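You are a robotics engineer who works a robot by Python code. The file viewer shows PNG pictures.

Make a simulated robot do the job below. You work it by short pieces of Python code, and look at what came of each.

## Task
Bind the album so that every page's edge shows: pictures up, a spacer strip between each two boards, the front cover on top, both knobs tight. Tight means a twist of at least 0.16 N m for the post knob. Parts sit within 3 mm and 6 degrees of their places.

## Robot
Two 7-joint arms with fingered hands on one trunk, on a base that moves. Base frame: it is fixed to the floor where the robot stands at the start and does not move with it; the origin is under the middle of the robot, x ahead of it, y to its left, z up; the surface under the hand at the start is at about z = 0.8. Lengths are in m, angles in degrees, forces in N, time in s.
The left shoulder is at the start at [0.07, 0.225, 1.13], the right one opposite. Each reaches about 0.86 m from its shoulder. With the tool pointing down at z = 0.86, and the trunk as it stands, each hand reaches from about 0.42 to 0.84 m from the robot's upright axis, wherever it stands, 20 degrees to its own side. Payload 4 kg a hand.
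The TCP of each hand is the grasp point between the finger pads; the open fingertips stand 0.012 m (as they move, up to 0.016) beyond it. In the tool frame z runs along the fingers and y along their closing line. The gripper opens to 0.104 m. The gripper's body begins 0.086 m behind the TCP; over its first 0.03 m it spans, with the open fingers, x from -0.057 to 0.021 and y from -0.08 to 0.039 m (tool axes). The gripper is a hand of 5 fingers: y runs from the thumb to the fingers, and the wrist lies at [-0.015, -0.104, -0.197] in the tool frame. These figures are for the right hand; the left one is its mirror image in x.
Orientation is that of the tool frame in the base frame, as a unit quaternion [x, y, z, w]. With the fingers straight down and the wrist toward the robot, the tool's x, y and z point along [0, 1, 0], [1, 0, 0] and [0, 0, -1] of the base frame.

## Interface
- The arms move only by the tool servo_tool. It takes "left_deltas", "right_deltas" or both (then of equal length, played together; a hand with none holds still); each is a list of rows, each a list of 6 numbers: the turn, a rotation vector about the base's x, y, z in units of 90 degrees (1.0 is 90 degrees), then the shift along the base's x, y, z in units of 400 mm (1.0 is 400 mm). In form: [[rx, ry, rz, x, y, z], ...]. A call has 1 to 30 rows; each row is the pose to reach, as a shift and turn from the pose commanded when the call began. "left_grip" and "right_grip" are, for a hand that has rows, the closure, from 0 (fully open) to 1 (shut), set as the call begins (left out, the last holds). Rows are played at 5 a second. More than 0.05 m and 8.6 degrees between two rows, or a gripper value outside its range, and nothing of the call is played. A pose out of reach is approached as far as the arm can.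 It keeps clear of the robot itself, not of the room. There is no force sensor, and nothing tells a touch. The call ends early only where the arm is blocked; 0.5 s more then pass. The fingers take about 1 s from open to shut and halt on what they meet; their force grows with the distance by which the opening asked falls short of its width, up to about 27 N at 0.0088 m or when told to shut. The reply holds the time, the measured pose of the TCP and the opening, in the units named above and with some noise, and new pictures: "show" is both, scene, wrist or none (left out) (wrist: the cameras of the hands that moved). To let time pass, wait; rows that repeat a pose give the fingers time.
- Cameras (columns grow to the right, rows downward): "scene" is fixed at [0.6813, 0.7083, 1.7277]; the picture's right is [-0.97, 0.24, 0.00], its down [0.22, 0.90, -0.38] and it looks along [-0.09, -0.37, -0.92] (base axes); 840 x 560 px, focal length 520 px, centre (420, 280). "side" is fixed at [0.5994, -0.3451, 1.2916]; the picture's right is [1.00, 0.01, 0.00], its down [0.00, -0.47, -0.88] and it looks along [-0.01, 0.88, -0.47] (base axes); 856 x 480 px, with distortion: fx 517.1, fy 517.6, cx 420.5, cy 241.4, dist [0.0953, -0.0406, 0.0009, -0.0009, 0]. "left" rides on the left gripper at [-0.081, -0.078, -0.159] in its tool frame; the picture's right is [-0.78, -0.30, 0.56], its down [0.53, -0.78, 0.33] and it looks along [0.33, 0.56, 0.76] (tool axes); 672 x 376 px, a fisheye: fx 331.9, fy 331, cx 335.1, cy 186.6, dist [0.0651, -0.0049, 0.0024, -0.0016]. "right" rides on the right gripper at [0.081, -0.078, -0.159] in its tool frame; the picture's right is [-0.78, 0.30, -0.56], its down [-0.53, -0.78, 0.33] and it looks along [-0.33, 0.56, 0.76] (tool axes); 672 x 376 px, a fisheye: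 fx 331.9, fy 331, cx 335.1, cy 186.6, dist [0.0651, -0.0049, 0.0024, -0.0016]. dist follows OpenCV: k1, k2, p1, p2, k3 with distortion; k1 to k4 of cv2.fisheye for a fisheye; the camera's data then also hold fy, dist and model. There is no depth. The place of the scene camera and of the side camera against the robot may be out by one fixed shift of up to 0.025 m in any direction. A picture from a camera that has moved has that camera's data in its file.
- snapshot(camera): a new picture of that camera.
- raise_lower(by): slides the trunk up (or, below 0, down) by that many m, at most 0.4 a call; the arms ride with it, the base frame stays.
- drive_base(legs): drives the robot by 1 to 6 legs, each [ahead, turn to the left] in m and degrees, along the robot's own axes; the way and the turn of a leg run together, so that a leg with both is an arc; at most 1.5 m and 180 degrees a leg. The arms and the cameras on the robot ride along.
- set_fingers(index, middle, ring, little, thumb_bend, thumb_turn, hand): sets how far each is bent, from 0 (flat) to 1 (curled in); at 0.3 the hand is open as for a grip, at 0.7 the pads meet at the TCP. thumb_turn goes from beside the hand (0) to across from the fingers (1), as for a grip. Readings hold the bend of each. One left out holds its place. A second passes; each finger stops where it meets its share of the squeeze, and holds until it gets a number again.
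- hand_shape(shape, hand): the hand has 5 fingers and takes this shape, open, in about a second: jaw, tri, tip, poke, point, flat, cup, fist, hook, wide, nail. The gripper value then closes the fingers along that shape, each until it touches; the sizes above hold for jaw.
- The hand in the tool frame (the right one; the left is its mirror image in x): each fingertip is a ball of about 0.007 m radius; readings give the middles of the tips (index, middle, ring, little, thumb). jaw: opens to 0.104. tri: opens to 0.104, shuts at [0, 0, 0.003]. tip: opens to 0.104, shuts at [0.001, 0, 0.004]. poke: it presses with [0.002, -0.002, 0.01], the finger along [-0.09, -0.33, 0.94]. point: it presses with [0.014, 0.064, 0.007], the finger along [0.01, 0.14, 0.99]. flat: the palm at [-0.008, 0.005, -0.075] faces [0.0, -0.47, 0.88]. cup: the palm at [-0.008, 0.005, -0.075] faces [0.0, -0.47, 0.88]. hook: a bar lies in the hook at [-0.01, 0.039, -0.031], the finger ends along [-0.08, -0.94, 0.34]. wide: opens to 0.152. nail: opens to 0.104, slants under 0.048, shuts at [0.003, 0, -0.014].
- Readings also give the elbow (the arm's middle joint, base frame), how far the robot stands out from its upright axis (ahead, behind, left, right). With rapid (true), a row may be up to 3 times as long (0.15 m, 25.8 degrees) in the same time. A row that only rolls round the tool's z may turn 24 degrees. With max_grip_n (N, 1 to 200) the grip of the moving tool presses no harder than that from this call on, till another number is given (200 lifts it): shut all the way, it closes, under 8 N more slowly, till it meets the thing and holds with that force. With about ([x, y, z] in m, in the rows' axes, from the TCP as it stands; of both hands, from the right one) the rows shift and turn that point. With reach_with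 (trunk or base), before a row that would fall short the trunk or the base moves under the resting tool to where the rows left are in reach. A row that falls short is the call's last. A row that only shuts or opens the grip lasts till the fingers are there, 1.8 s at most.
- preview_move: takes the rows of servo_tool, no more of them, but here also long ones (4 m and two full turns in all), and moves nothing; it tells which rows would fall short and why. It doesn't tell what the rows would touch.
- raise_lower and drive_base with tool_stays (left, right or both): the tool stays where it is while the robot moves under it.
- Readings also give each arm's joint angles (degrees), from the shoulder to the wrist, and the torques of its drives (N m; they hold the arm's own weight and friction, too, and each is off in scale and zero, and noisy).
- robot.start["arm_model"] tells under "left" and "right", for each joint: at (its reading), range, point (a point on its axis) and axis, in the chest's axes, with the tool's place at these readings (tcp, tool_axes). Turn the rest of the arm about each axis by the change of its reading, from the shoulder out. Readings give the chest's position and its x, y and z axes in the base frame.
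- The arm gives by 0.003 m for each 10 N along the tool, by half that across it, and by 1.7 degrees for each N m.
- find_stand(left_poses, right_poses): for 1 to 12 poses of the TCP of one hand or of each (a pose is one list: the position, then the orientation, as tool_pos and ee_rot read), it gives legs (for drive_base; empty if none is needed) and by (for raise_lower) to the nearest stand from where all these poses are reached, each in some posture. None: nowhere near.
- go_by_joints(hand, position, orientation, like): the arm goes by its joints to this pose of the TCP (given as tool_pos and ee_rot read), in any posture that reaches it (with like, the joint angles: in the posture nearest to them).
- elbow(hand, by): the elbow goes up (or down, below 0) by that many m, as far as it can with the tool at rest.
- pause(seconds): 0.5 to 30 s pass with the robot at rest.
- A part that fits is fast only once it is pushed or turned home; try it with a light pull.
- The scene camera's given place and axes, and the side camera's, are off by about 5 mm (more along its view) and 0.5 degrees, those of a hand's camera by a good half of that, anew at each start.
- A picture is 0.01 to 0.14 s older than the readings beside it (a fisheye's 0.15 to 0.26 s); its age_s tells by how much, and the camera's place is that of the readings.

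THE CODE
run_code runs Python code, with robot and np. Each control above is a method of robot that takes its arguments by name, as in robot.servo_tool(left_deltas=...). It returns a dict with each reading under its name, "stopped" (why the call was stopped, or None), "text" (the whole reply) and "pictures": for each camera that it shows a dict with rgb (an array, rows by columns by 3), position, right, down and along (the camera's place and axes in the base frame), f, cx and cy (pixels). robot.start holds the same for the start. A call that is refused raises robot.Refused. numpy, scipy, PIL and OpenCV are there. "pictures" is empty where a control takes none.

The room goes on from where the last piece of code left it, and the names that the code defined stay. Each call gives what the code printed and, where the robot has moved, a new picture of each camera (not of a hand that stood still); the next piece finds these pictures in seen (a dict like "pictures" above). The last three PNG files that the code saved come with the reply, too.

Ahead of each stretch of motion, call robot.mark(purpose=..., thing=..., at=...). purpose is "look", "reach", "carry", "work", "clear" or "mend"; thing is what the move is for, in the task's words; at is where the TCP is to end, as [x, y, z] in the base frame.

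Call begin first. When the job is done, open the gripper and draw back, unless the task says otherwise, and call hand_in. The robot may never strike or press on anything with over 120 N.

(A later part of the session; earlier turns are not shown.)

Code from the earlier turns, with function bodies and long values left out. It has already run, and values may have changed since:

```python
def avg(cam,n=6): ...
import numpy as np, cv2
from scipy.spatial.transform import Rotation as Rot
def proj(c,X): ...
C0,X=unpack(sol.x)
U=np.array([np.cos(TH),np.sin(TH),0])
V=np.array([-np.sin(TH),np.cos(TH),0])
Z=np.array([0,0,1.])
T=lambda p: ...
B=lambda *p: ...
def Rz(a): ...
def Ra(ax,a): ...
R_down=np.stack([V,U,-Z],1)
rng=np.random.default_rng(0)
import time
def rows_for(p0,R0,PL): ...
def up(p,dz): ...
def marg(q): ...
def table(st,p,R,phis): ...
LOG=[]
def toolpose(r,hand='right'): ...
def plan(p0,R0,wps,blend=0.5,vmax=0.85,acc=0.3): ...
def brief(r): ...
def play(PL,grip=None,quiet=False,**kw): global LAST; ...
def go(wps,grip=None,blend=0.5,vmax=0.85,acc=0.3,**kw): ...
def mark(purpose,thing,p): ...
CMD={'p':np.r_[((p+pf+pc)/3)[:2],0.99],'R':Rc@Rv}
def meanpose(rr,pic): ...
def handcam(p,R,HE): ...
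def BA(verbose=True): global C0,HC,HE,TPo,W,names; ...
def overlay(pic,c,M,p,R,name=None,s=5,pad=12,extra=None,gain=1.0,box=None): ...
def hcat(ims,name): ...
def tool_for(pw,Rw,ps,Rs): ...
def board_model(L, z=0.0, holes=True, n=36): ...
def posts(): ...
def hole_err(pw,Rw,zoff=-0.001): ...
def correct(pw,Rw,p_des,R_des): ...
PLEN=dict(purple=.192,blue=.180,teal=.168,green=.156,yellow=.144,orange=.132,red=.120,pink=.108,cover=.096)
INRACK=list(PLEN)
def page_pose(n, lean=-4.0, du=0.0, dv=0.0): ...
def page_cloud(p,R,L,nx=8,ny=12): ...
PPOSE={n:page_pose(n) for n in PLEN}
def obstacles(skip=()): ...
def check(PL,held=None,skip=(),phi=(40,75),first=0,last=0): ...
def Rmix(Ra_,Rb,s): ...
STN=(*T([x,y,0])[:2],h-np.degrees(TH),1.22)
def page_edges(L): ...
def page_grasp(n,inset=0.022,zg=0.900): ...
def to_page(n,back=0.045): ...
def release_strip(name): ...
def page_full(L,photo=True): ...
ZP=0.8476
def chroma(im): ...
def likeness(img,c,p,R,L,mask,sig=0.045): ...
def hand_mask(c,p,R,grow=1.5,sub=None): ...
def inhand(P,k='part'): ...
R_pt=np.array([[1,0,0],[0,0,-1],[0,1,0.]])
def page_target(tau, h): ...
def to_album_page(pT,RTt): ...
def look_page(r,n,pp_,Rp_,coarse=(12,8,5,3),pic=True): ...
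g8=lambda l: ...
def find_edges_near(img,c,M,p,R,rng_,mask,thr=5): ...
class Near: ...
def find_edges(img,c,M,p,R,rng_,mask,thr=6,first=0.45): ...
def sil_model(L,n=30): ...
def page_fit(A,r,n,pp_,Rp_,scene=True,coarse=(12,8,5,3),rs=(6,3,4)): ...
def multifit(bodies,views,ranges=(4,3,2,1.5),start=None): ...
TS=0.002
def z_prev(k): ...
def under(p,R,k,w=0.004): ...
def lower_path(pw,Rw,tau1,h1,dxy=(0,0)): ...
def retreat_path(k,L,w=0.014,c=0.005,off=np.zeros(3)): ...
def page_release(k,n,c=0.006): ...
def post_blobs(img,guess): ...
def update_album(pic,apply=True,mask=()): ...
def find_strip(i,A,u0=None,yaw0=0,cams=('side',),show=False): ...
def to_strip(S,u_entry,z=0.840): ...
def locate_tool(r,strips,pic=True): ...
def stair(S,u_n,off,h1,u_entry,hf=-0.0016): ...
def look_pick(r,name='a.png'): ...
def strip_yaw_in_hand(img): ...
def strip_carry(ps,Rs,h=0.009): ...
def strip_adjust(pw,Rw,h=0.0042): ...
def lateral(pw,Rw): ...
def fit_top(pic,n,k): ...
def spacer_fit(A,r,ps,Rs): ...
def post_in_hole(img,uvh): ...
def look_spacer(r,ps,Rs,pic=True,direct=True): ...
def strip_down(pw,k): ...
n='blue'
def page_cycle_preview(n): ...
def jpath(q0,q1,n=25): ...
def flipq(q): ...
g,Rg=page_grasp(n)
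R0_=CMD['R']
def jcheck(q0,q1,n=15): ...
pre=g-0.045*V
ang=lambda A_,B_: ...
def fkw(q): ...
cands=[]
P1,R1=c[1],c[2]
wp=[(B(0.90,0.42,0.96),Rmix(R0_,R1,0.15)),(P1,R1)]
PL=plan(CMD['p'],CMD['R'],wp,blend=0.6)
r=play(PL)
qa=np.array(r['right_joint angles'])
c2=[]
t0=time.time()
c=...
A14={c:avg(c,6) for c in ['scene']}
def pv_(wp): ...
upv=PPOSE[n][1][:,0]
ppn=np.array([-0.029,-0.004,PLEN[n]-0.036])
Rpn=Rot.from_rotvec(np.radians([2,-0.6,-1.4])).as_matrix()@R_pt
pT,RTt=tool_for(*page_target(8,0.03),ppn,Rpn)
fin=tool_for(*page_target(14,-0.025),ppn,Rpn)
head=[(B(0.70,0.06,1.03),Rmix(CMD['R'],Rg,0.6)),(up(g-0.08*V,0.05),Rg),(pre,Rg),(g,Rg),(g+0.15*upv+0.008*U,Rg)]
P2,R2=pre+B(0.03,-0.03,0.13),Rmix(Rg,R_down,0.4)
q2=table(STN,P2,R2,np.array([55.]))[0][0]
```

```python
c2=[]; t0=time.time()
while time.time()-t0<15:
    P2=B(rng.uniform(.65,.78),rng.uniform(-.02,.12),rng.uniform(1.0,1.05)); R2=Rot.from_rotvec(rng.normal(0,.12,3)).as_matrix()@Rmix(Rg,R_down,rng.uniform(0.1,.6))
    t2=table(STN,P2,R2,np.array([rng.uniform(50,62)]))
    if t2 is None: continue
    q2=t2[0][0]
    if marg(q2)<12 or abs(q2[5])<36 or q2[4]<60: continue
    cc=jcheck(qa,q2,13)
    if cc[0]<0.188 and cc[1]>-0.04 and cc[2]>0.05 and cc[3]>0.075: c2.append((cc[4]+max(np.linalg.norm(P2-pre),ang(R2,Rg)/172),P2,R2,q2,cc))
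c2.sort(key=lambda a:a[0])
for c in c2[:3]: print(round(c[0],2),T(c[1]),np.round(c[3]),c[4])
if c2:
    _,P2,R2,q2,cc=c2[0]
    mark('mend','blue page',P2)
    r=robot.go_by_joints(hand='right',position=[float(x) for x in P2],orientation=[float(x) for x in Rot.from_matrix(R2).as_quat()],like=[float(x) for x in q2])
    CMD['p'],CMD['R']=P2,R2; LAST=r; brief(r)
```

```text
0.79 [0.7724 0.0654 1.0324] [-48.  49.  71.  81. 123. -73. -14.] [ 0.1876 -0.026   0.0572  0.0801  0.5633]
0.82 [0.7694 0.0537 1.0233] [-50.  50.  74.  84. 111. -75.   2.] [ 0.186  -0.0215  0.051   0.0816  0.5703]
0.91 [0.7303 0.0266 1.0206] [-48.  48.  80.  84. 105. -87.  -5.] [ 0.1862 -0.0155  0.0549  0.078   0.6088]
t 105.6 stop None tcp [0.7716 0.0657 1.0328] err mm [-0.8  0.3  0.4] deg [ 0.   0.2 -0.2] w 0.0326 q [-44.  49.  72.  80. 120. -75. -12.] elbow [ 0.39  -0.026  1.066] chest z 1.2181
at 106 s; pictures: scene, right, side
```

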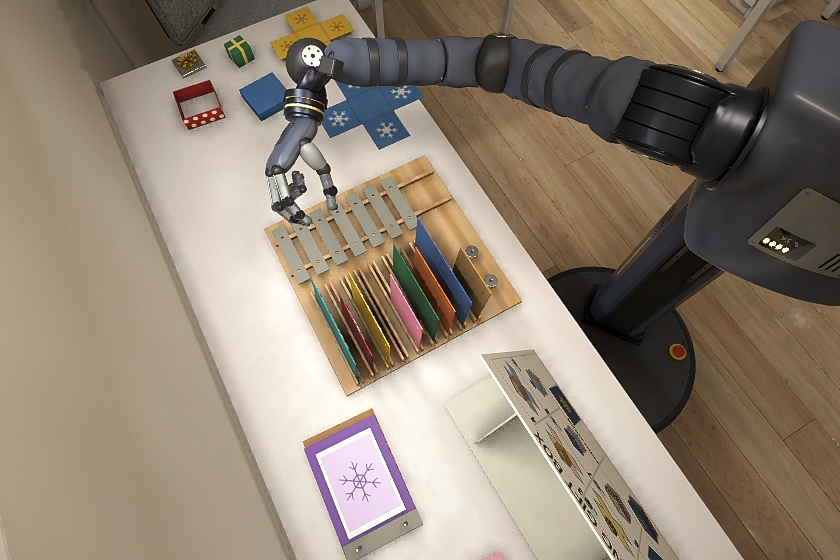

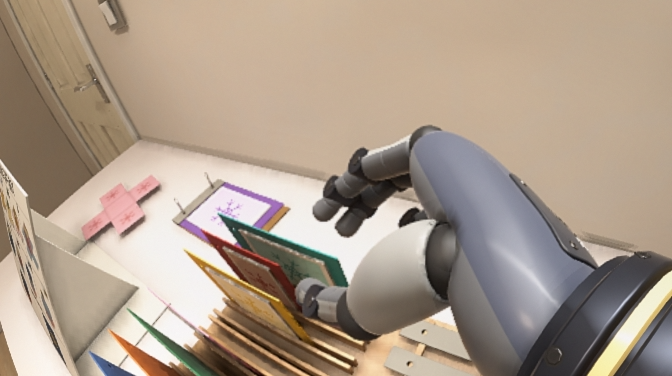

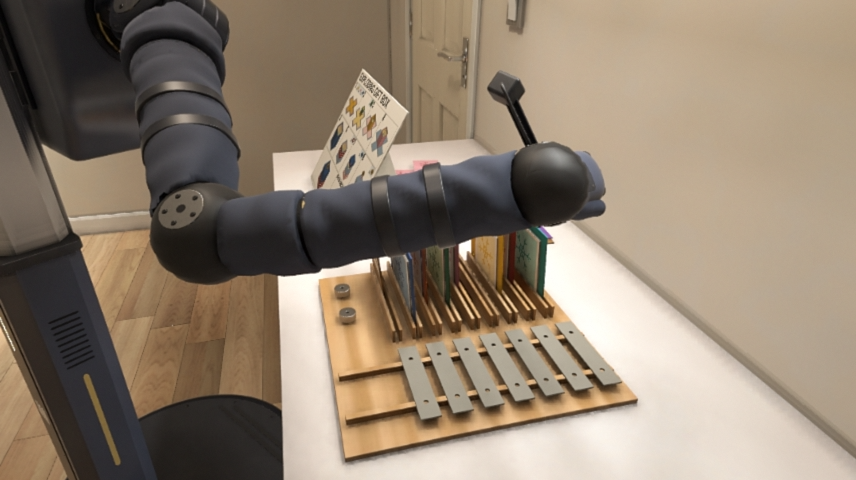

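```python
n='blue';k=2
g,Rg=page_grasp(n); pre=g-0.045*V
wp=[(up(g-0.08*V,0.05),Rg),(pre,Rg,0.6)]
print(T(CMD['p']),T(g),T(pre), np.degrees(Rot.from_matrix(Rg@CMD['R'].T).magnitude()))
PL=plan(CMD['p'],CMD['R'],wp,0.7); check(PL,phi=(20,75))
def cyc_preview(wp0,n,tau=8):
    g,Rg=page_grasp(n); wp=list(wp0)+[(g,Rg)]; upv=PPOSE[n][1][:,0]; wp.append((g+0.15*upv+0.008*U,Rg))
    ppn=np.array([-0.029,-0.004,PLEN[n]-0.036]); Rpn=Rot.from_rotvec(np.radians([2,-0.6,-1.4])).as_matrix()@R_pt
    pT,RTt=tool_for(*page_target(tau,0.03),ppn,Rpn); save=dict(CMD); CMD['p'],CMD['R']=wp[-1]; wp+=to_album_page(pT,RTt); CMD.update(save)
    wp.append(tool_for(*page_target(tau+7,-0.025),ppn,Rpn))
    return wp
print(pv_(cyc_preview(wp,n)))
print(g,Rg)
print({k:(v if not hasattr(v,'shape') else v.shape) for k,v in LAST.items() if k not in('text','pictures')})
```

```text
[0.7724 0.0654 1.0324] [0.62   0.1253 0.9   ] [0.62   0.0803 0.9   ] 39.20621627402459
10 rows, joint margin 11 {'hand-strips': (0.018, 9), 'hand-blue': (0.019, 9), 'arm-strips': (0.022, 9), 'hand-table': (0.03, 9)}
every row is in reach
[0.5644 0.2856 0.9   ] [[-0.0622  0.962  -0.2658]
 [-0.0172  0.2652  0.964 ]
 [ 0.9979  0.0645 -0.    ]]
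{'stopped': None, 't': 105.6, 'left_tool_pos': [-0.0385, 0.9197, 1.1404], 'left_ee_rot': [0.336, 0.942, 0.0, -0.001], 'left_grip_width': 0.1042, 'left_shape': 'jaw', 'left_bend': [0.3, 0.3, 0.3, 0.3, 0.3, 0.97], 'left_fingertips': [[-0.0059, 0.0584, 0.003], [0.0121, 0.0588, 0.0047], [0.0273, 0.0605, 0.0], [0.0425, 0.0575, -0.0189], [0.0008, -0.0593, 0.0015]], 'left_joint angles': [60.5, 124.2, -40.2, 141.9, 101.6, -58.7, 30.0], 'left_joint torques': [0.58, 4.09, 4.64, -4.26, -0.27, 0.71, -0.02], 'left_elbow': [-0.3889, 0.6979, 1.3166], 'right_tool_pos': [0.7264, 0.2684, 1.0328], 'right_ee_rot': [0.446, 0.78, 0.293, -0.327], 'right_grip_width': 0.0326, 'right_shape': 'tri', 'right_bend': [0.56, 0.58, 0.95, 0.96, 0.57, 1.0], 'right_fingertips': [[0.0092, 0.0233, 0.0036], [-0.0099, 0.0228, 0.0039], [-0.0247, -0.0074, -0.0549], [-0.0362, -0.0083, -0.0616], [0.0005, -0.0253, 0.0031]], 'right_joint angles': [-44.1, 48.6, 72.3, 80.5, 119.6, -75.2, -12.1], 'right_joint torques': [-0.84, 13.59, 7.15, 3.11, 1.04, 0.28, -0.12], 'right_elbow': [0.3826, 0.0788, 1.0655], 'trunk travel left (down, up)': [-0.714, 0.226], 'robot x, y, heading': [0.0543, 0.4381, 50.6], 'stands out': [0.393, 0.27, 0.583, 0.787], 'chest position': [0.0503, 0.4383, 1.2181], 'chest axes': [[0.6315, 0.7754, 0.0003], [-0.7754, 0.6315, -0.0001], [-0.0002, -0.0002, 1.0]]}
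at 106 s; pictures: scene, side
```

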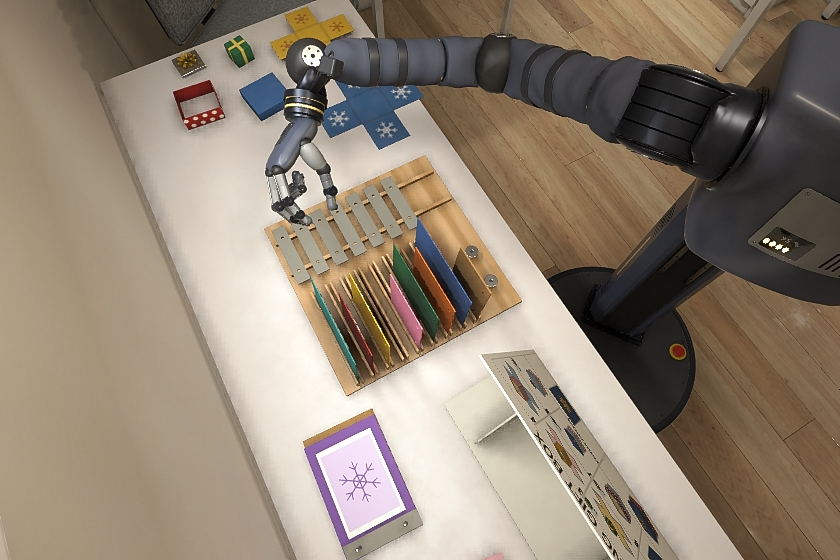

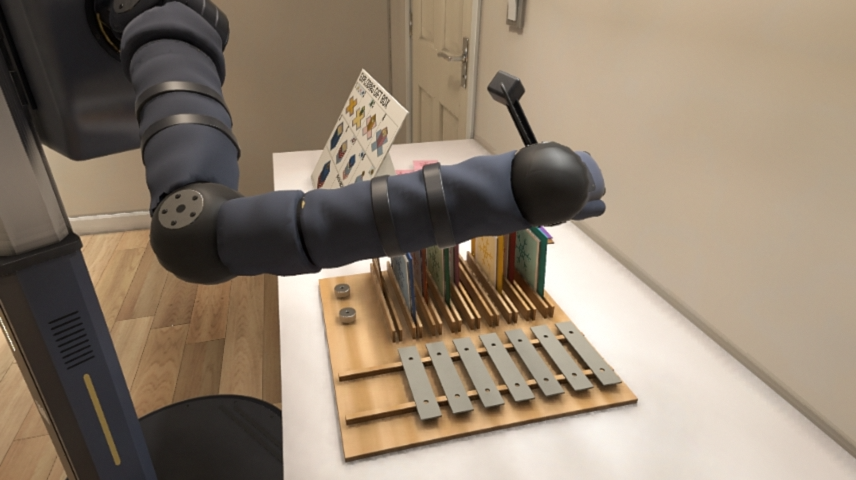

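```python
mark('reach','blue page',g)
r=go(wp,blend=0.7)
def look_pre(r,n):
    A={c:avg(c,4) for c in ['scene','side','right']}; tp=meanpose(r,A['right']); hc=handcam(*tp,HE)
    M=board_model(PLEN[n],holes=False); p,R=PPOSE[n]
    uv=proj(C0['scene'],[page_grasp(n)[0]])[0].astype(int)
    hcat([overlay(A['right'],hc,M,p,R,s=2,box=(120,40,560,360)),overlay(A['scene'],C0['scene'],M,p,R,s=4,box=(uv[0]-70,uv[1]-70,uv[0]+70,uv[1]+90))],'a.png')
    return A
A=look_pre(r,n)
```

```text
t 108.1 stop None tcp [0.6202 0.0826 0.8998] err mm [ 0.1  2.3 -0.2] deg [ 0.2 -0.1 -0.2] w 0.0326 q [-36.  18.  65.  73. 134. -89. -17.] elbow [0.283 0.066 0.967] chest z 1.2189
at 108 s; pictures: scene, right, side, a.png
```

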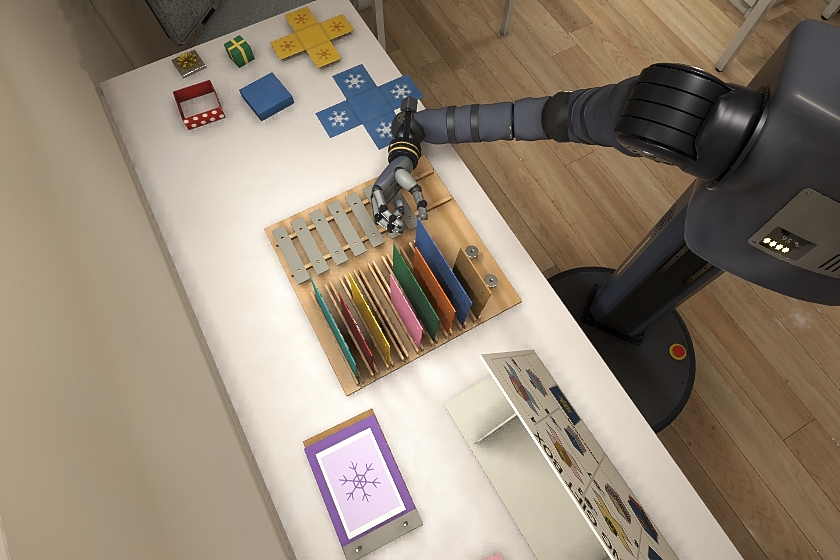

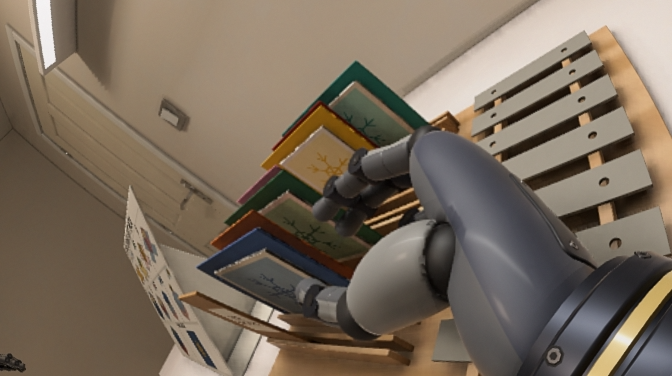

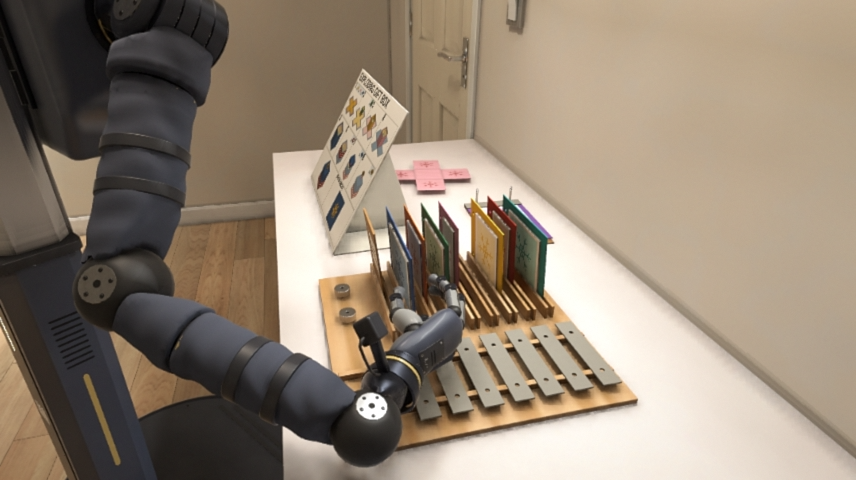

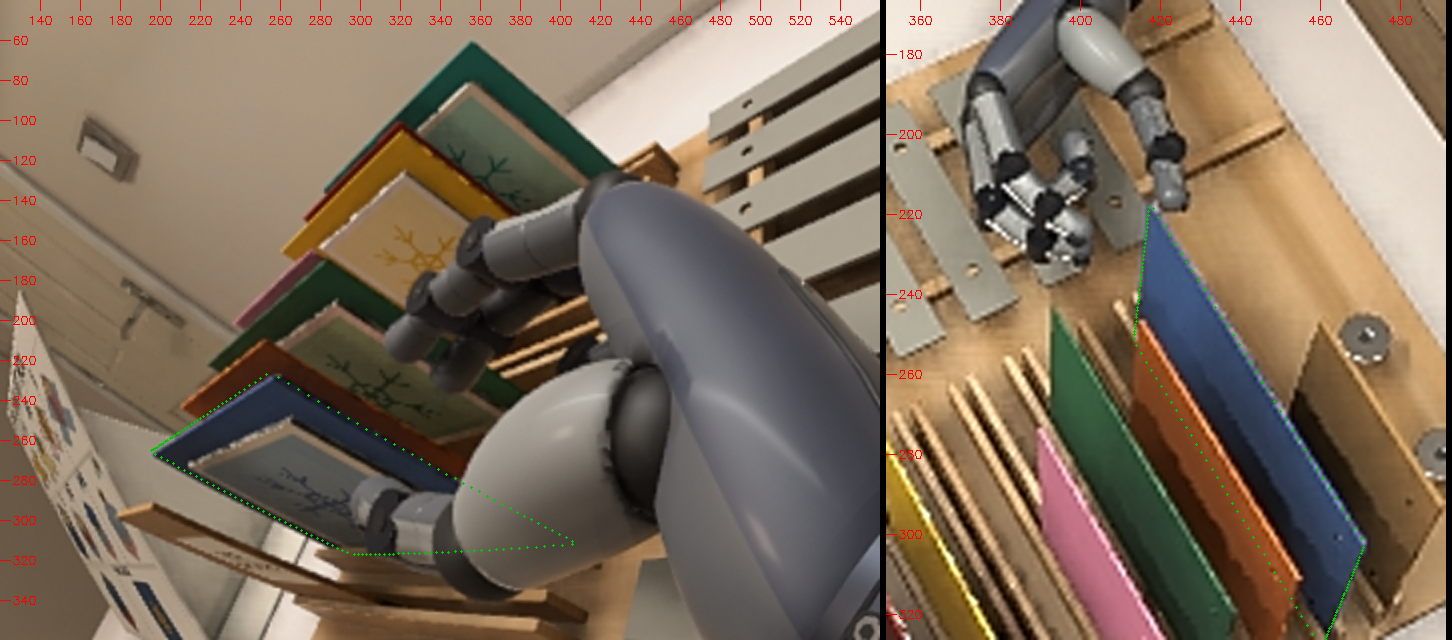

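```python
def pick_page(n,g,Rg,lift=0.15):
    r=go([(g+0.0005*V,Rg,0.3)])
    r=play([(CMD['p'],CMD['R'])]*2,grip=1.0,max_grip_n=200)
    return r
r=pick_page(n,g,Rg)
print(r['right_fingertips'],r['right_bend'])
INRACK.remove(n)
ppn=np.array([-0.029,-0.004,PLEN[n]-0.036]); Rpn=Rot.from_rotvec(np.radians([2,-0.6,-1.4])).as_matrix()@R_pt
for tau,h in [(6,0.003),(6,-0.007),(7,-0.007),(8,-0.007),(13.5,z_prev(k)+TS+0.006-ZP),(12,z_prev(k)+TS+0.006-ZP),(14.5,z_prev(k)+TS+0.006-ZP)]:
    p_,R_=tool_for(*page_target(tau,h),ppn,Rpn); print(tau,round(h,4),np.round(under(p_,R_,k)*1000,1))
```

```text
t 109.5 stop None tcp [0.6199 0.1257 0.9002] err mm [-0.2 -0.1  0.2] deg [ 0.1  0.  -0.1] w 0.0326 q [-36.  13.  63.  83. 132. -83. -15.] elbow [0.263 0.088 0.958] chest z 1.2189
t 111.6 stop None tcp [0.6197 0.1254 0.8999] err mm [-0.3 -0.4 -0.1] deg [ 0.1  0.1 -0.1] w 0.0 q [-36.  13.  63.  83. 132. -83. -15.] elbow [0.263 0.088 0.958] chest z 1.2189
[[0.0096, 0.0043, 0.004], [-0.0081, 0.0036, 0.0028], [-0.0249, -0.0062, -0.0613], [-0.0362, -0.0078, -0.0664], [0.0004, -0.0075, 0.0029]] [0.7, 0.71, 0.99, 1.0, 0.69, 1.0]
6 0.003 [44.6 31.2 21.6 39.5]
6 -0.007 [34.6 21.2 11.6 29.5]
7 -0.007 [37.  23.8 14.8 33.4]
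8 -0.007 [39.5 26.5 17.9 37.2]
13.5 -0.0328 [27.1 15.   9.3 32.6]
12 -0.0328 [23.4 11.1  4.6 26.8]
14.5 -0.0328 [29.5 17.6 12.5 36.4]
at 112 s; pictures: scene, right, side
```

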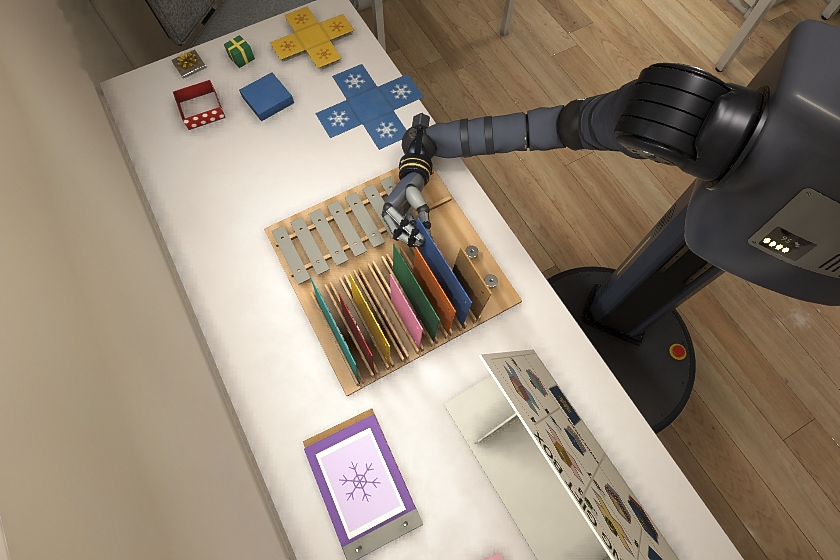

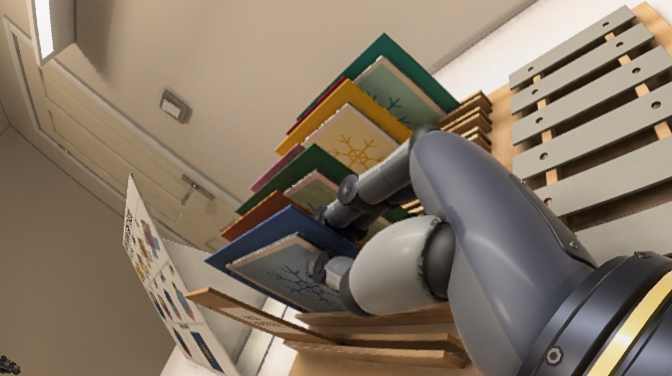

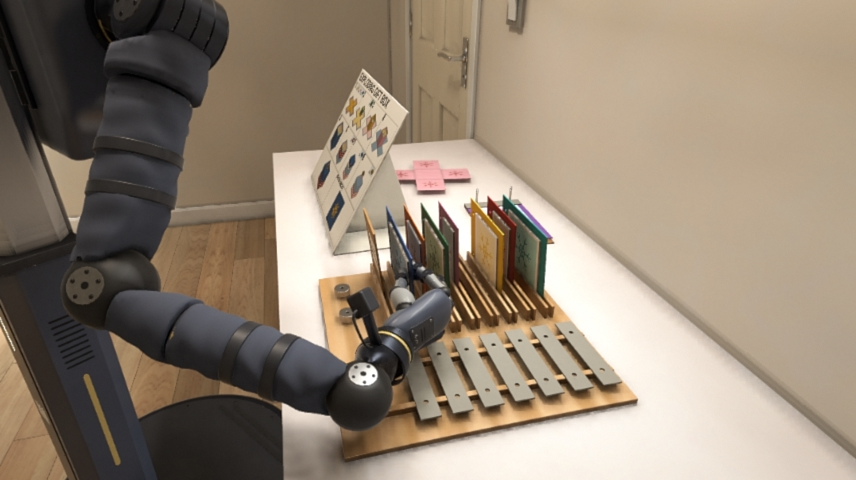

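```python
def carry_page(n,tau,ppn,Rpn,dry=False,h=0.03):
    upv=PPOSE[n][1][:,0]; p,Rg=CMD['p'].copy(),CMD['R'].copy()
    pT,RTt=tool_for(*page_target(tau,h),ppn,Rpn)
    w1=[(p+0.03*upv,Rg,0.3),(p+0.15*upv+0.008*U,Rg)]
    save=dict(CMD); CMD['p'],CMD['R']=w1[-1]; w2=to_album_page(pT,RTt); CMD.update(save)
    PL1=plan(p,Rg,w1,blend=0.2); PL2=plan(*w1[-1],w2,blend=0.8,vmax=0.7)
    held=page_cloud(ppn,Rpn,PLEN[n])
    check(PL2,held=held,phi=(20,60))
    if dry: return PL1,PL2
    mark('carry',n+' page' if n!='cover' else 'front cover',pT)
    play(PL1); return play(PL2+[PL2[-1]]*1)
PL1,PL2=carry_page(n,6,ppn,Rpn,dry=True)
print(len(PL1),len(PL2))
```

```text
21 rows, joint margin 18 {'arm-cover': (0.017, 20), 'arm-orange': (0.02, 20), 'held-orange': (0.022, 2), 'arm-green': (0.023, 20), 'arm-pink': (0.026, 20), 'held-posts': (0.029, 20), 'hand-wall': (0.031, 20), 'held-green': (0.031, 4), 'arm-yellow': (0.032, 20)}
8 21
at 112 s; pictures: none, as the robot has not moved
```

```python
def phi_of(r):
    p,R=toolpose(r); phis=np.arange(-30,140,1.0); t=table(STN,p,R,phis); e=T(r['right_elbow']); i=np.argmin(np.linalg.norm(t[2]-e,axis=1)); return phis[i]
for p_,R_,r_ in LOG[-32:]:
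    print(r_['t'],np.round(T(p_),3),np.round(r_['right_joint angles']),phi_of(r_),np.round(T(r_['right_elbow']),3))
for tau,h in [(6,0.03),(6,-0.007),(13.5,-0.033)]:
    p_,R_=tool_for(*page_target(tau,h),ppn,Rpn)
    for ph in (10,20,30,45,60): print(tau,h,ph,end=' '); check([(p_,R_)],phi=(ph,))
```

```text
36.9 [ 0.55  -0.003  0.885] [-55.   2.  78. 125.  68. -65. -20.] 62.0 [0.157 0.085 1.026]
41.7 [0.905 0.38  0.955] [ 46.  54. -24.  64.  88. -81. -56.] 55.0 [0.635 0.147 1.099]
44.4 [0.91  0.514 0.857] [ 51.  35. -30.  48.  79. -68. -61.] 47.0 [0.643 0.251 1.06 ]
45.1 [0.908 0.518 0.854] [ 50.  35. -30.  48.  78. -67. -60.] 46.0 [0.638 0.252 1.057]
46.4 [0.908 0.518 0.846] [ 50.  34. -30.  47.  78. -67. -61.] 47.0 [0.641 0.254 1.056]
47.9 [0.909 0.518 0.819] [ 50.  32. -30.  42.  79. -65. -65.] 44.0 [0.636 0.266 1.048]
50.4 [0.909 0.518 0.885] [ 51.  36. -29.  53.  77. -70. -56.] 46.0 [0.644 0.242 1.063]
55.1 [0.74  0.068 0.9  ] [-25.  38.  53.  50. 138. -87. -21.] 55.0 [0.403 0.034 0.985]
56.5 [0.74  0.114 0.9  ] [-26.  32.  52.  63. 136. -79. -18.] 53.0 [0.375 0.051 0.971]
58.6 [0.74  0.114 0.9  ] [-26.  32.  52.  63. 136. -79. -18.] 53.0 [0.374 0.05  0.971]
60.6 [0.738 0.114 1.05 ] [-39.  35.  65.  88. 140. -68.   2.] 55.0 [0.342 0.009 1.008]
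65.8 [0.929 0.36  0.907] [ 25.  54.  -9.  60.  95. -73. 104.] 56.0 [0.591 0.107 1.049]
67.3 [0.927 0.361 0.87 ] [ 30.  50. -12.  50.  94. -77. 100.] 53.0 [0.6   0.134 1.043]
68.3 [0.928 0.359 0.867] [ 30.  50. -11.  49.  94. -76.  98.] 54.0 [0.598 0.135 1.044]
69.7 [0.929 0.359 0.857] [ 30.  49. -12.  47.  94. -76.  96.] 52.0 [0.6   0.141 1.04 ]
70.9 [0.929 0.364 0.85 ] [ 32.  50. -16.  50.  88. -75. 103.] 54.0 [0.602 0.14  1.044]
74.5 [0.926 0.32  0.881] [ 42.  56. -30.  62.  66. -90. 123.] 62.0 [0.625 0.13  1.087]
78.9 [ 0.56  -0.003  0.84 ] [  77.  147. -133.  120.    3.   -9.   78.] 133.0 [ 0.251 -0.046  1.27 ]
81.7 [ 0.549 -0.003  0.823] [  78.  146. -137.  119.  -16.   -9.   96.] 135.0 [ 0.25  -0.046  1.262]
83.0 [ 0.549 -0.003  0.822] [  78.  146. -137.  119.  -16.   -9.   95.] 135.0 [ 0.252 -0.046  1.261]
89.1 [0.91  0.519 0.858] [ 55.  36. -40.  45. -94.  66. 118.] 56.0 [0.653 0.25  1.075]
89.9 [0.909 0.519 0.854] [ 54.  36. -40.  46. -94.  65. 119.] 54.0 [0.648 0.25  1.07 ]
90.5 [0.91  0.519 0.853] [ 54.  36. -40.  46. -95.  65. 119.] 54.0 [0.645 0.248 1.071]
91.0 [0.911 0.519 0.853] [ 54.  36. -40.  46. -94.  65. 119.] 55.0 [0.648 0.25  1.074]
92.1 [0.91  0.519 0.853] [ 54.  36. -40.  46. -94.  65. 119.] 55.0 [0.648 0.25  1.074]
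93.6 [0.91  0.519 0.845] [ 54.  36. -40.  45. -94.  64. 118.] 55.0 [0.645 0.253 1.072]
94.7 [0.91  0.519 0.825] [ 53.  34. -40.  42. -94.  63. 115.] 53.0 [0.646 0.261 1.062]
97.0 [0.91  0.519 0.885] [ 56.  39. -41.  51. -95.  67. 124.] 56.0 [0.653 0.239 1.082]
100.7 [0.819 0.202 1.086] [ 61. 120. -89. 108.  43.  32.  39.] 116.0 [ 0.42 -0.05  1.29]
108.1 [0.62 0.08 0.9 ] [-36.  18.  65.  73. 134. -89. -17.] 56.0 [0.283 0.066 0.967]
109.5 [0.62  0.126 0.9  ] [-36.  13.  63.  83. 132. -83. -15.] 55.0 [0.263 0.088 0.958]
111.6 [0.62  0.126 0.9  ] [-36.  13.  63.  83. 132. -83. -15.] 55.0 [0.263 0.088 0.958]
6 0.03 10 1 rows, joint margin 19 {'arm-cover': (0.011, 0), 'arm-orange': (0.016, 0), 'arm-green': (0.019, 0), 'arm-pink': (0.022, 0), 'arm-yellow': (0.029, 0), 'hand-wall': (0.031, 0), 'arm-red': (0.033, 0)}
6 0.03 20 1 rows, joint margin 23 {'arm-cover': (0.017, 0), 'arm-orange': (0.02, 0), 'arm-green': (0.023, 0), 'arm-pink': (0.026, 0), 'hand-wall': (0.031, 0), 'arm-yellow': (0.032, 0)}
6 0.03 30 1 rows, joint margin 28 {'arm-orange': (0.028, 0), 'arm-cover': (0.028, 0), 'arm-green': (0.03, 0), 'hand-wall': (0.031, 0), 'arm-pink': (0.032, 0)}
6 0.03 45 1 rows, joint margin 35 {'hand-wall': (0.031, 0)}
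6 0.03 60 1 rows, joint margin 42 {'hand-wall': (0.031, 0)}
6 -0.007 10 1 rows, joint margin 23 {'arm-green': (0.008, 0), 'arm-yellow': (0.008, 0), 'arm-orange': (0.008, 0), 'arm-pink': (0.008, 0), 'hand-table': (0.009, 0), 'arm-teal': (0.009, 0), 'arm-red': (0.009, 0), 'arm-cover': (0.01, 0), 'hand-wall': (0.031, 0), 'hand-teal': (0.033, 0), 'hand-rails': (0.033, 0)}
6 -0.007 20 1 rows, joint margin 27 {'hand-table': (0.009, 0), 'arm-teal': (0.01, 0), 'arm-yellow': (0.01, 0), 'arm-red': (0.01, 0), 'arm-green': (0.011, 0), 'arm-pink': (0.011, 0), 'arm-orange': (0.012, 0), 'arm-cover': (0.014, 0), 'hand-wall': (0.031, 0), 'hand-teal': (0.033, 0), 'hand-rails': (0.033, 0)}
6 -0.007 30 1 rows, joint margin 31 {'hand-table': (0.009, 0), 'arm-teal': (0.012, 0), 'arm-red': (0.013, 0), 'arm-yellow': (0.014, 0), 'arm-pink': (0.016, 0), 'arm-green': (0.017, 0), 'arm-orange': (0.018, 0), 'arm-cover': (0.023, 0), 'hand-wall': (0.031, 0), 'hand-teal': (0.033, 0), 'hand-rails': (0.033, 0)}
6 -0.007 45 1 rows, joint margin 37 {'hand-table': (0.009, 0), 'arm-teal': (0.017, 0), 'arm-red': (0.019, 0), 'arm-yellow': (0.021, 0), 'arm-pink': (0.027, 0), 'arm-green': (0.029, 0), 'hand-wall': (0.031, 0), 'arm-orange': (0.032, 0), 'hand-teal': (0.033, 0), 'hand-rails': (0.033, 0)}
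6 -0.007 60 1 rows, joint margin 44 {'hand-table': (0.009, 0), 'arm-teal': (0.021, 0), 'arm-red': (0.026, 0), 'hand-wall': (0.031, 0), 'arm-yellow': (0.031, 0), 'hand-teal': (0.033, 0), 'hand-rails': (0.033, 0)}
13.5 -0.033 10 1 rows, joint margin 22 {'hand-table': (0.005, 0), 'arm-cover': (0.009, 0), 'arm-orange': (0.01, 0), 'arm-green': (0.011, 0), 'arm-pink': (0.013, 0), 'arm-yellow': (0.016, 0), 'arm-red': (0.018, 0), 'arm-teal': (0.019, 0), 'hand-wall': (0.03, 0), 'hand-teal': (0.034, 0)}
13.5 -0.033 20 1 rows, joint margin 26 {'hand-table': (0.005, 0), 'arm-orange': (0.014, 0), 'arm-cover': (0.014, 0), 'arm-green': (0.015, 0), 'arm-pink': (0.016, 0), 'arm-yellow': (0.018, 0), 'arm-red': (0.02, 0), 'arm-teal': (0.021, 0), 'hand-wall': (0.03, 0), 'hand-teal': (0.034, 0)}
13.5 -0.033 30 1 rows, joint margin 30 {'hand-table': (0.005, 0), 'arm-green': (0.021, 0), 'arm-orange': (0.021, 0), 'arm-pink': (0.021, 0), 'arm-yellow': (0.022, 0), 'arm-red': (0.022, 0), 'arm-teal': (0.023, 0), 'arm-cover': (0.023, 0), 'hand-wall': (0.03, 0), 'hand-teal': (0.034, 0)}
13.5 -0.033 45 1 rows, joint margin 36 {'hand-table': (0.005, 0), 'arm-teal': (0.028, 0), 'arm-red': (0.029, 0), 'hand-wall': (0.03, 0), 'arm-yellow': (0.03, 0), 'arm-pink': (0.033, 0), 'hand-teal': (0.034, 0), 'arm-green': (0.034, 0)}
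13.5 -0.033 60 1 rows, joint margin 43 {'hand-table': (0.005, 0), 'hand-wall': (0.03, 0), 'hand-teal': (0.034, 0), 'arm-teal': (0.034, 0)}
at 112 s; pictures: none, as the robot has not moved
```

```python
tau=7
r=carry_page(n,tau,ppn,Rpn)
pw,Rw,pp2,Rp2,A=look_page(r,n,ppn,Rpn)
```

```text
21 rows, joint margin 18 {'arm-cover': (0.017, 19), 'arm-orange': (0.022, 20), 'held-orange': (0.022, 2), 'arm-green': (0.025, 20), 'arm-pink': (0.028, 20), 'held-posts': (0.029, 20), 'held-green': (0.03, 4), 'hand-wall': (0.031, 20)}
t 113.7 stop None tcp [0.6178 0.1267 1.0481] err mm [-0.6  0.9 -1.6] deg [ 0.  -0.1 -0.1] w 0.0 q [-46.  15.  74. 105. 138. -74.   5.] elbow [0.233 0.058 0.993] chest z 1.2203
t 119.4 stop None tcp [0.9296 0.372  0.8949] err mm [-0.1 -1.1 -1.6] deg [0.1 0.1 0.3] w 0.0 q [ 31.  51. -11.  54.  91. -78. 104.] elbow [0.601 0.133 1.049] chest z 1.2208
[(71, 73, 0.13, -0.38), (143, 148, 0.17, 0.0)] tool [0.9303 0.3721 0.8964] shift [ 0.0007 -0.0003  0.0012]
 page [0.9166 0.5184 0.879 ] [-5.89 -6.69 -2.17] holes [[6.03, 2.35, 25.67], [5.43, -0.18, 35.13]] in hand [-0.0238 -0.0048  0.146 ] [ 3.12  2.14 -7.98]
at 119 s; pictures: scene, right, side, a.png
```

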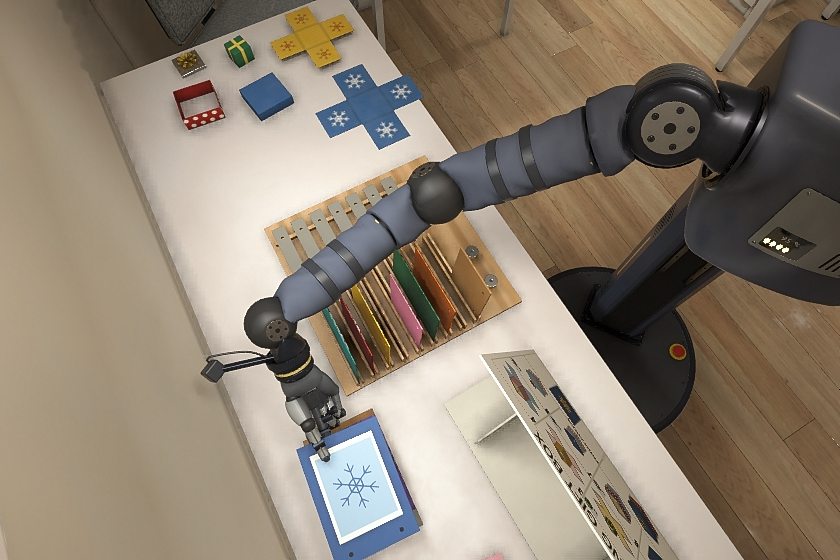

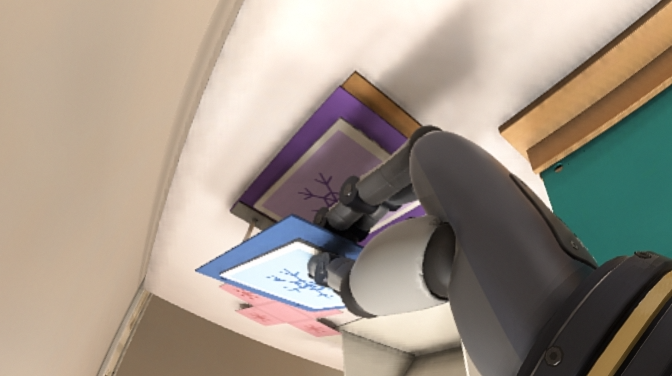

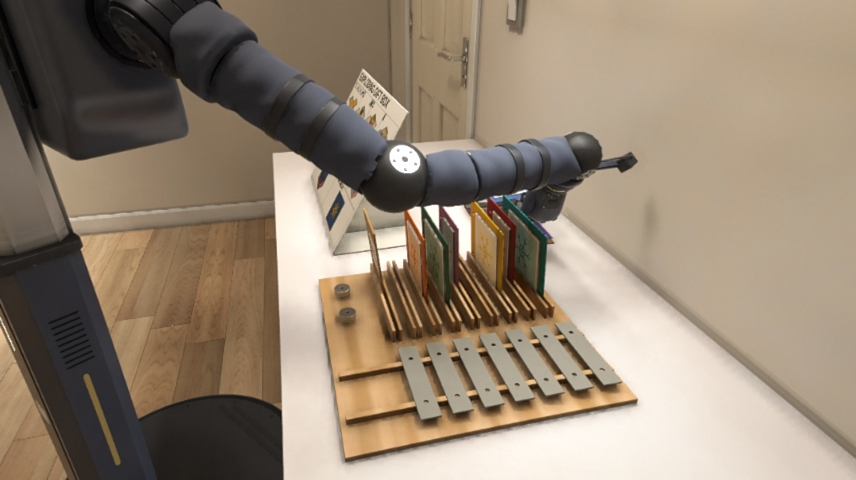

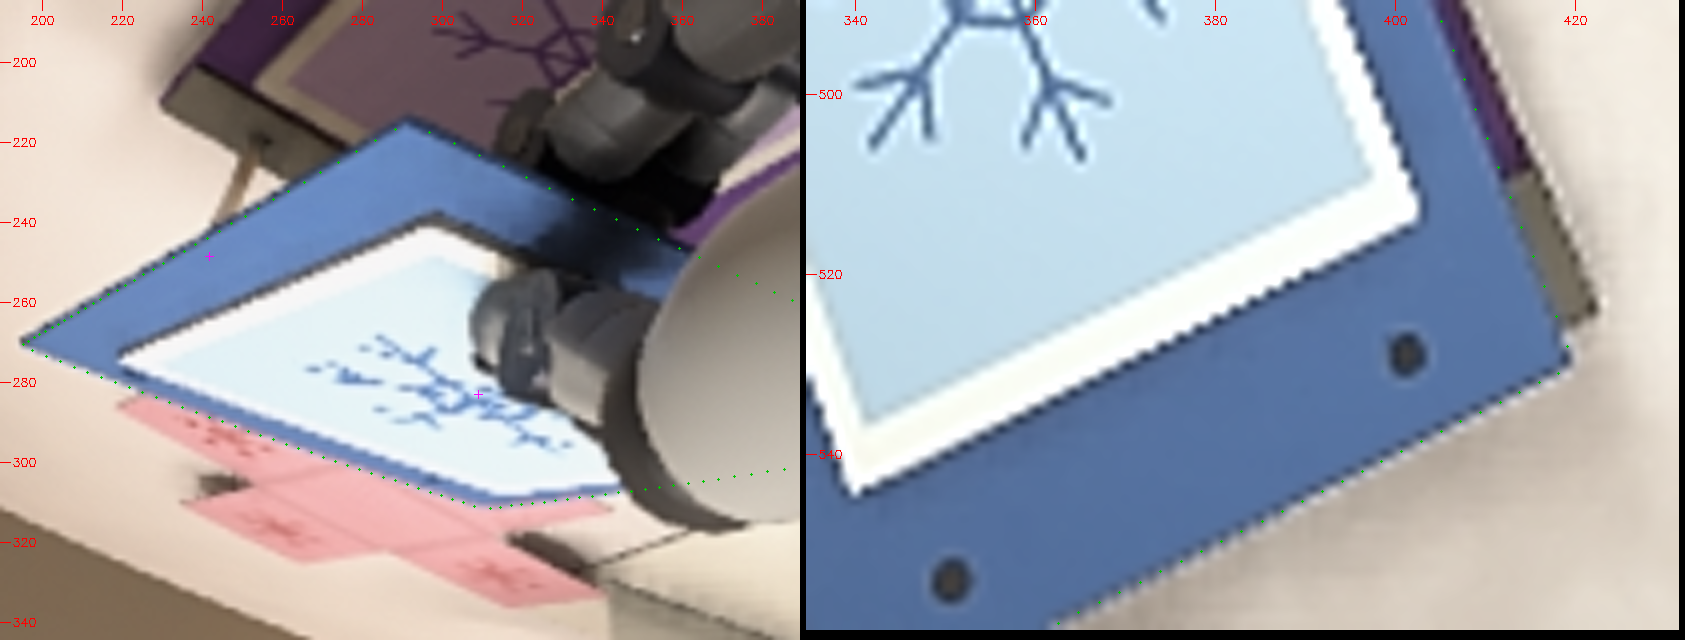

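```python
for ta,h in [(tau,0.005),(tau,-0.007),(13.5,z_prev(k)+TS+0.006-ZP)]:
    p_,R_=correct(pw,Rw,*page_target(ta,h)); check([(p_,R_)],phi=(45,55)); print(np.round(under(p_,R_,k)*1000,1))
p_,R_=correct(pw,Rw,*page_target(tau,0.005)); print(pv_([(p_,R_),correct(pw,Rw,*page_target(13.5,-0.033))]))
def go_hold(wps,nh=3,**kw):
    b=kw.pop('blend',0.3); PL=plan(CMD['p'],CMD['R'],wps,blend=b); return play(PL+[PL[-1]]*nh,**kw)
mark('carry','blue page',p_)
r=go_hold([(p_,R_,0.4)],2)
pw,Rw,pp2,Rp2,A=look_page(r,n,pp2,Rp2,coarse=(6,4,3),pic=2)
```

```text
1 rows, joint margin 33 {'hand-wall': (0.013, 0), 'hand-table': (0.025, 0)}
[49.6 36.7 28.3 47.8]
1 rows, joint margin 34 {'hand-wall': (0.013, 0), 'hand-table': (0.013, 0), 'arm-teal': (0.03, 0), 'arm-red': (0.034, 0)}
[37.6 24.7 16.3 35.8]
1 rows, joint margin 34 {'hand-table': (0.006, 0), 'hand-wall': (0.012, 0)}
[27.7 16.  11.  35.1]
every row is in reach
t 120.6 stop None tcp [0.9314 0.3722 0.8708] err mm [ 0.8 -0.8 -0.1] deg [ 0.4  0.  -0.2] w 0.0 q [ 39.  47. -15.  40.  90. -84. 100.] elbow [0.624 0.163 1.055] chest z 1.2208
[(66, 72, 0.21, -0.17), (131, 151, 0.11, 0.19)] tool [0.9308 0.3728 0.8718] shift [-0.0004 -0.      0.0007]
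 page [0.9126 0.5183 0.8552] [-6.08 -3.98 -0.45] holes [[1.78, 0.85, 3.81], [1.59, 0.51, 9.39]] in hand [-0.0226 -0.005   0.1457] [  3.77   2.57 -11.86]
at 121 s; pictures: scene, right, side, a.png
```

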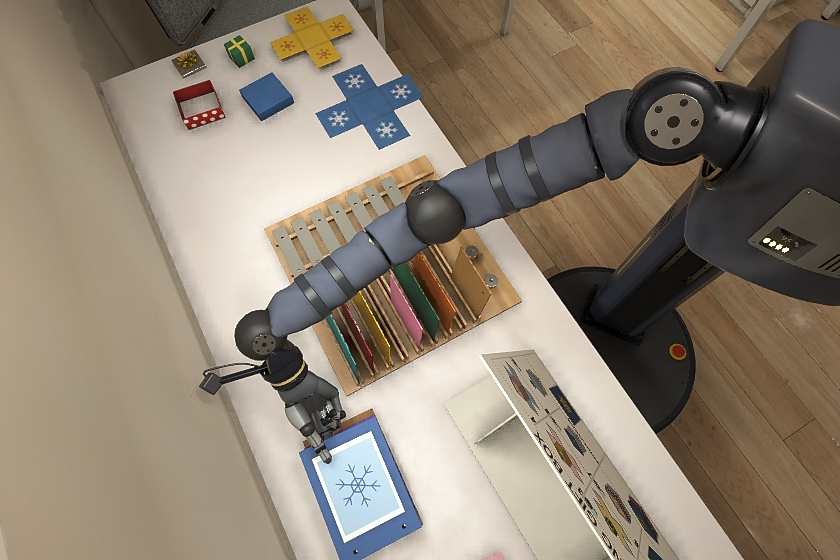

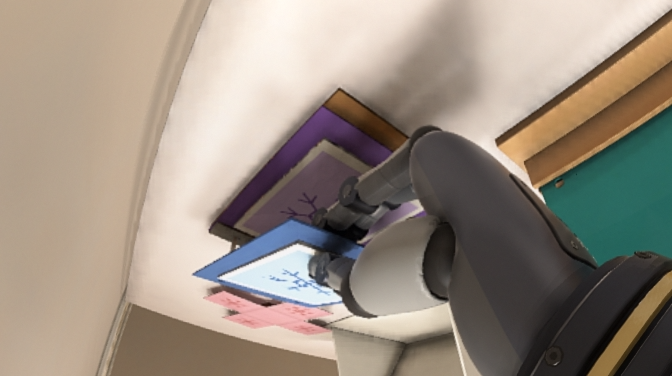

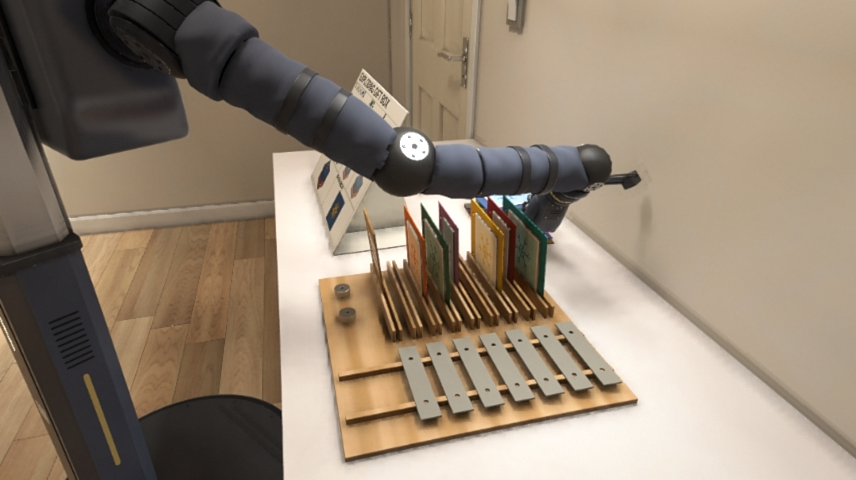

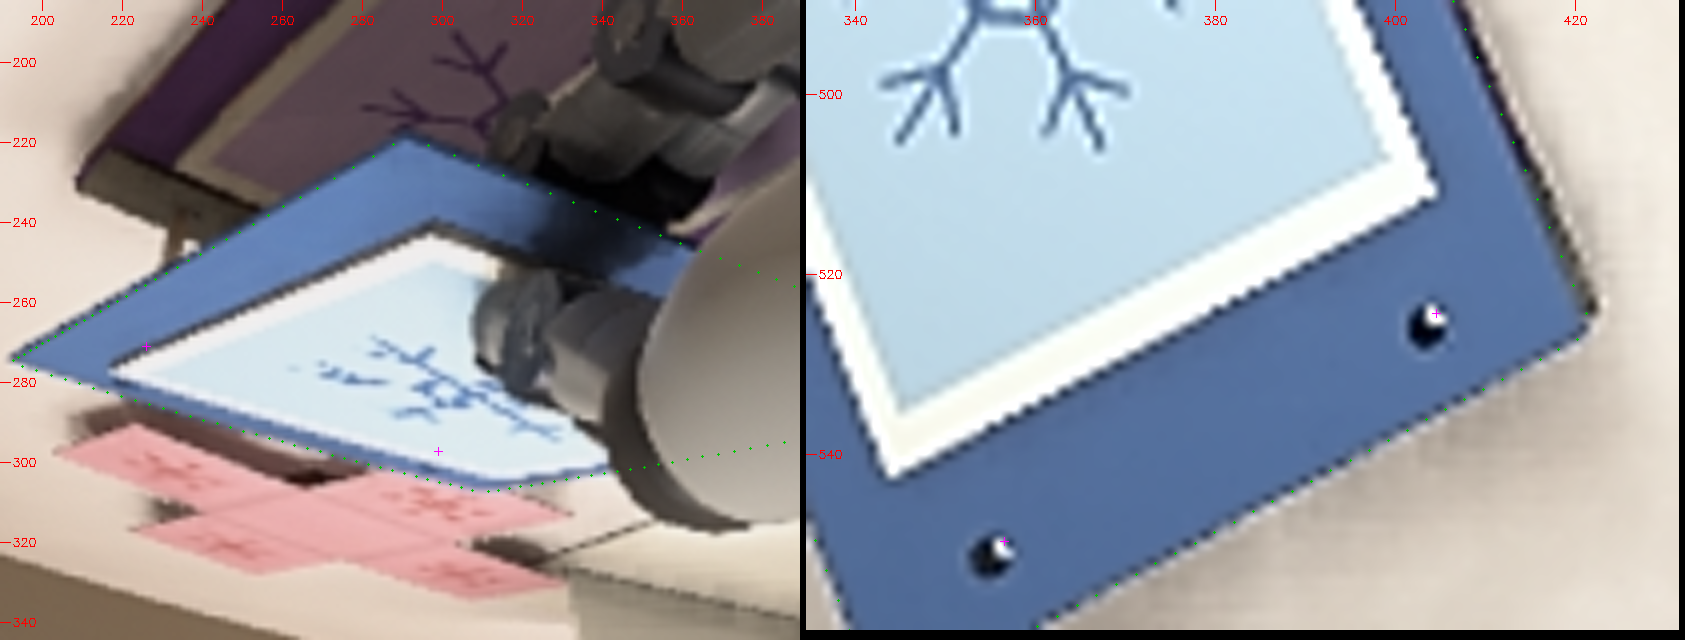

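```python
for p_,R_,r_ in LOG[-22:]:
    if r_['right_grip_width']<0.003: print(r_['t'],np.round(T(p_),3),r_['right_fingertips'][:2],r_['right_fingertips'][4],r_['right_bend'])
pw,Rw,pp2,Rp2,A=look_page(r,n,pp2,Rp2,coarse=(4,3),pic=2)
print(A['right'].keys())
```

```text
68.3 [0.928 0.359 0.867] [[0.0077, 0.0067, 0.0042], [-0.0102, 0.0056, 0.0038]] [-0.001, -0.0069, 0.0031] [0.7, 0.7, 1.0, 1.0, 0.7, 1.0]
69.7 [0.929 0.359 0.857] [[0.0077, 0.0067, 0.0042], [-0.0102, 0.0056, 0.0038]] [-0.001, -0.0069, 0.0031] [0.7, 0.7, 1.0, 1.0, 0.7, 1.0]
70.9 [0.929 0.364 0.85 ] [[0.0077, 0.0067, 0.0042], [-0.0086, 0.0074, 0.0041]] [-0.0001, -0.0062, 0.0031] [0.7, 0.7, 1.0, 1.0, 0.7, 1.0]
111.6 [0.62  0.126 0.9  ] [[0.0096, 0.0043, 0.004], [-0.0081, 0.0036, 0.0028]] [0.0004, -0.0075, 0.0029] [0.7, 0.71, 0.99, 1.0, 0.69, 1.0]
113.7 [0.618 0.126 1.05 ] [[0.0096, 0.0043, 0.004], [-0.0088, 0.0046, 0.0035]] [0.0004, -0.0075, 0.0029] [0.7, 0.71, 1.0, 1.0, 0.69, 1.0]
119.4 [0.93  0.373 0.897] [[0.0074, 0.0023, 0.0044], [-0.0098, 0.0054, 0.0044]] [-0.0009, -0.0079, 0.003] [0.71, 0.7, 1.0, 1.0, 0.69, 1.0]
120.6 [0.931 0.373 0.871] [[0.0093, 0.0024, 0.0033], [-0.0081, 0.0054, 0.0038]] [-0.0009, -0.0079, 0.003] [0.71, 0.7, 1.0, 1.0, 0.69, 1.0]
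[(66, 72, 0.2, -0.17), (132, 151, 0.11, 0.19)] tool [0.9308 0.3728 0.8718] shift [-0.0004  0.      0.0007]
 page [0.9126 0.5183 0.8552] [-6.08 -4.   -0.46] holes [[1.79, 0.85, 3.82], [1.59, 0.51, 9.42]] in hand [-0.0226 -0.005   0.1457] [  3.77   2.57 -11.87]
dict_keys(['position', 'right', 'down', 'along', 'f', 'cx', 'cy', 'fy', 'dist', 'model', 'age_s', 'rgb', 'rgbf'])
at 121 s; pictures: a.png
```

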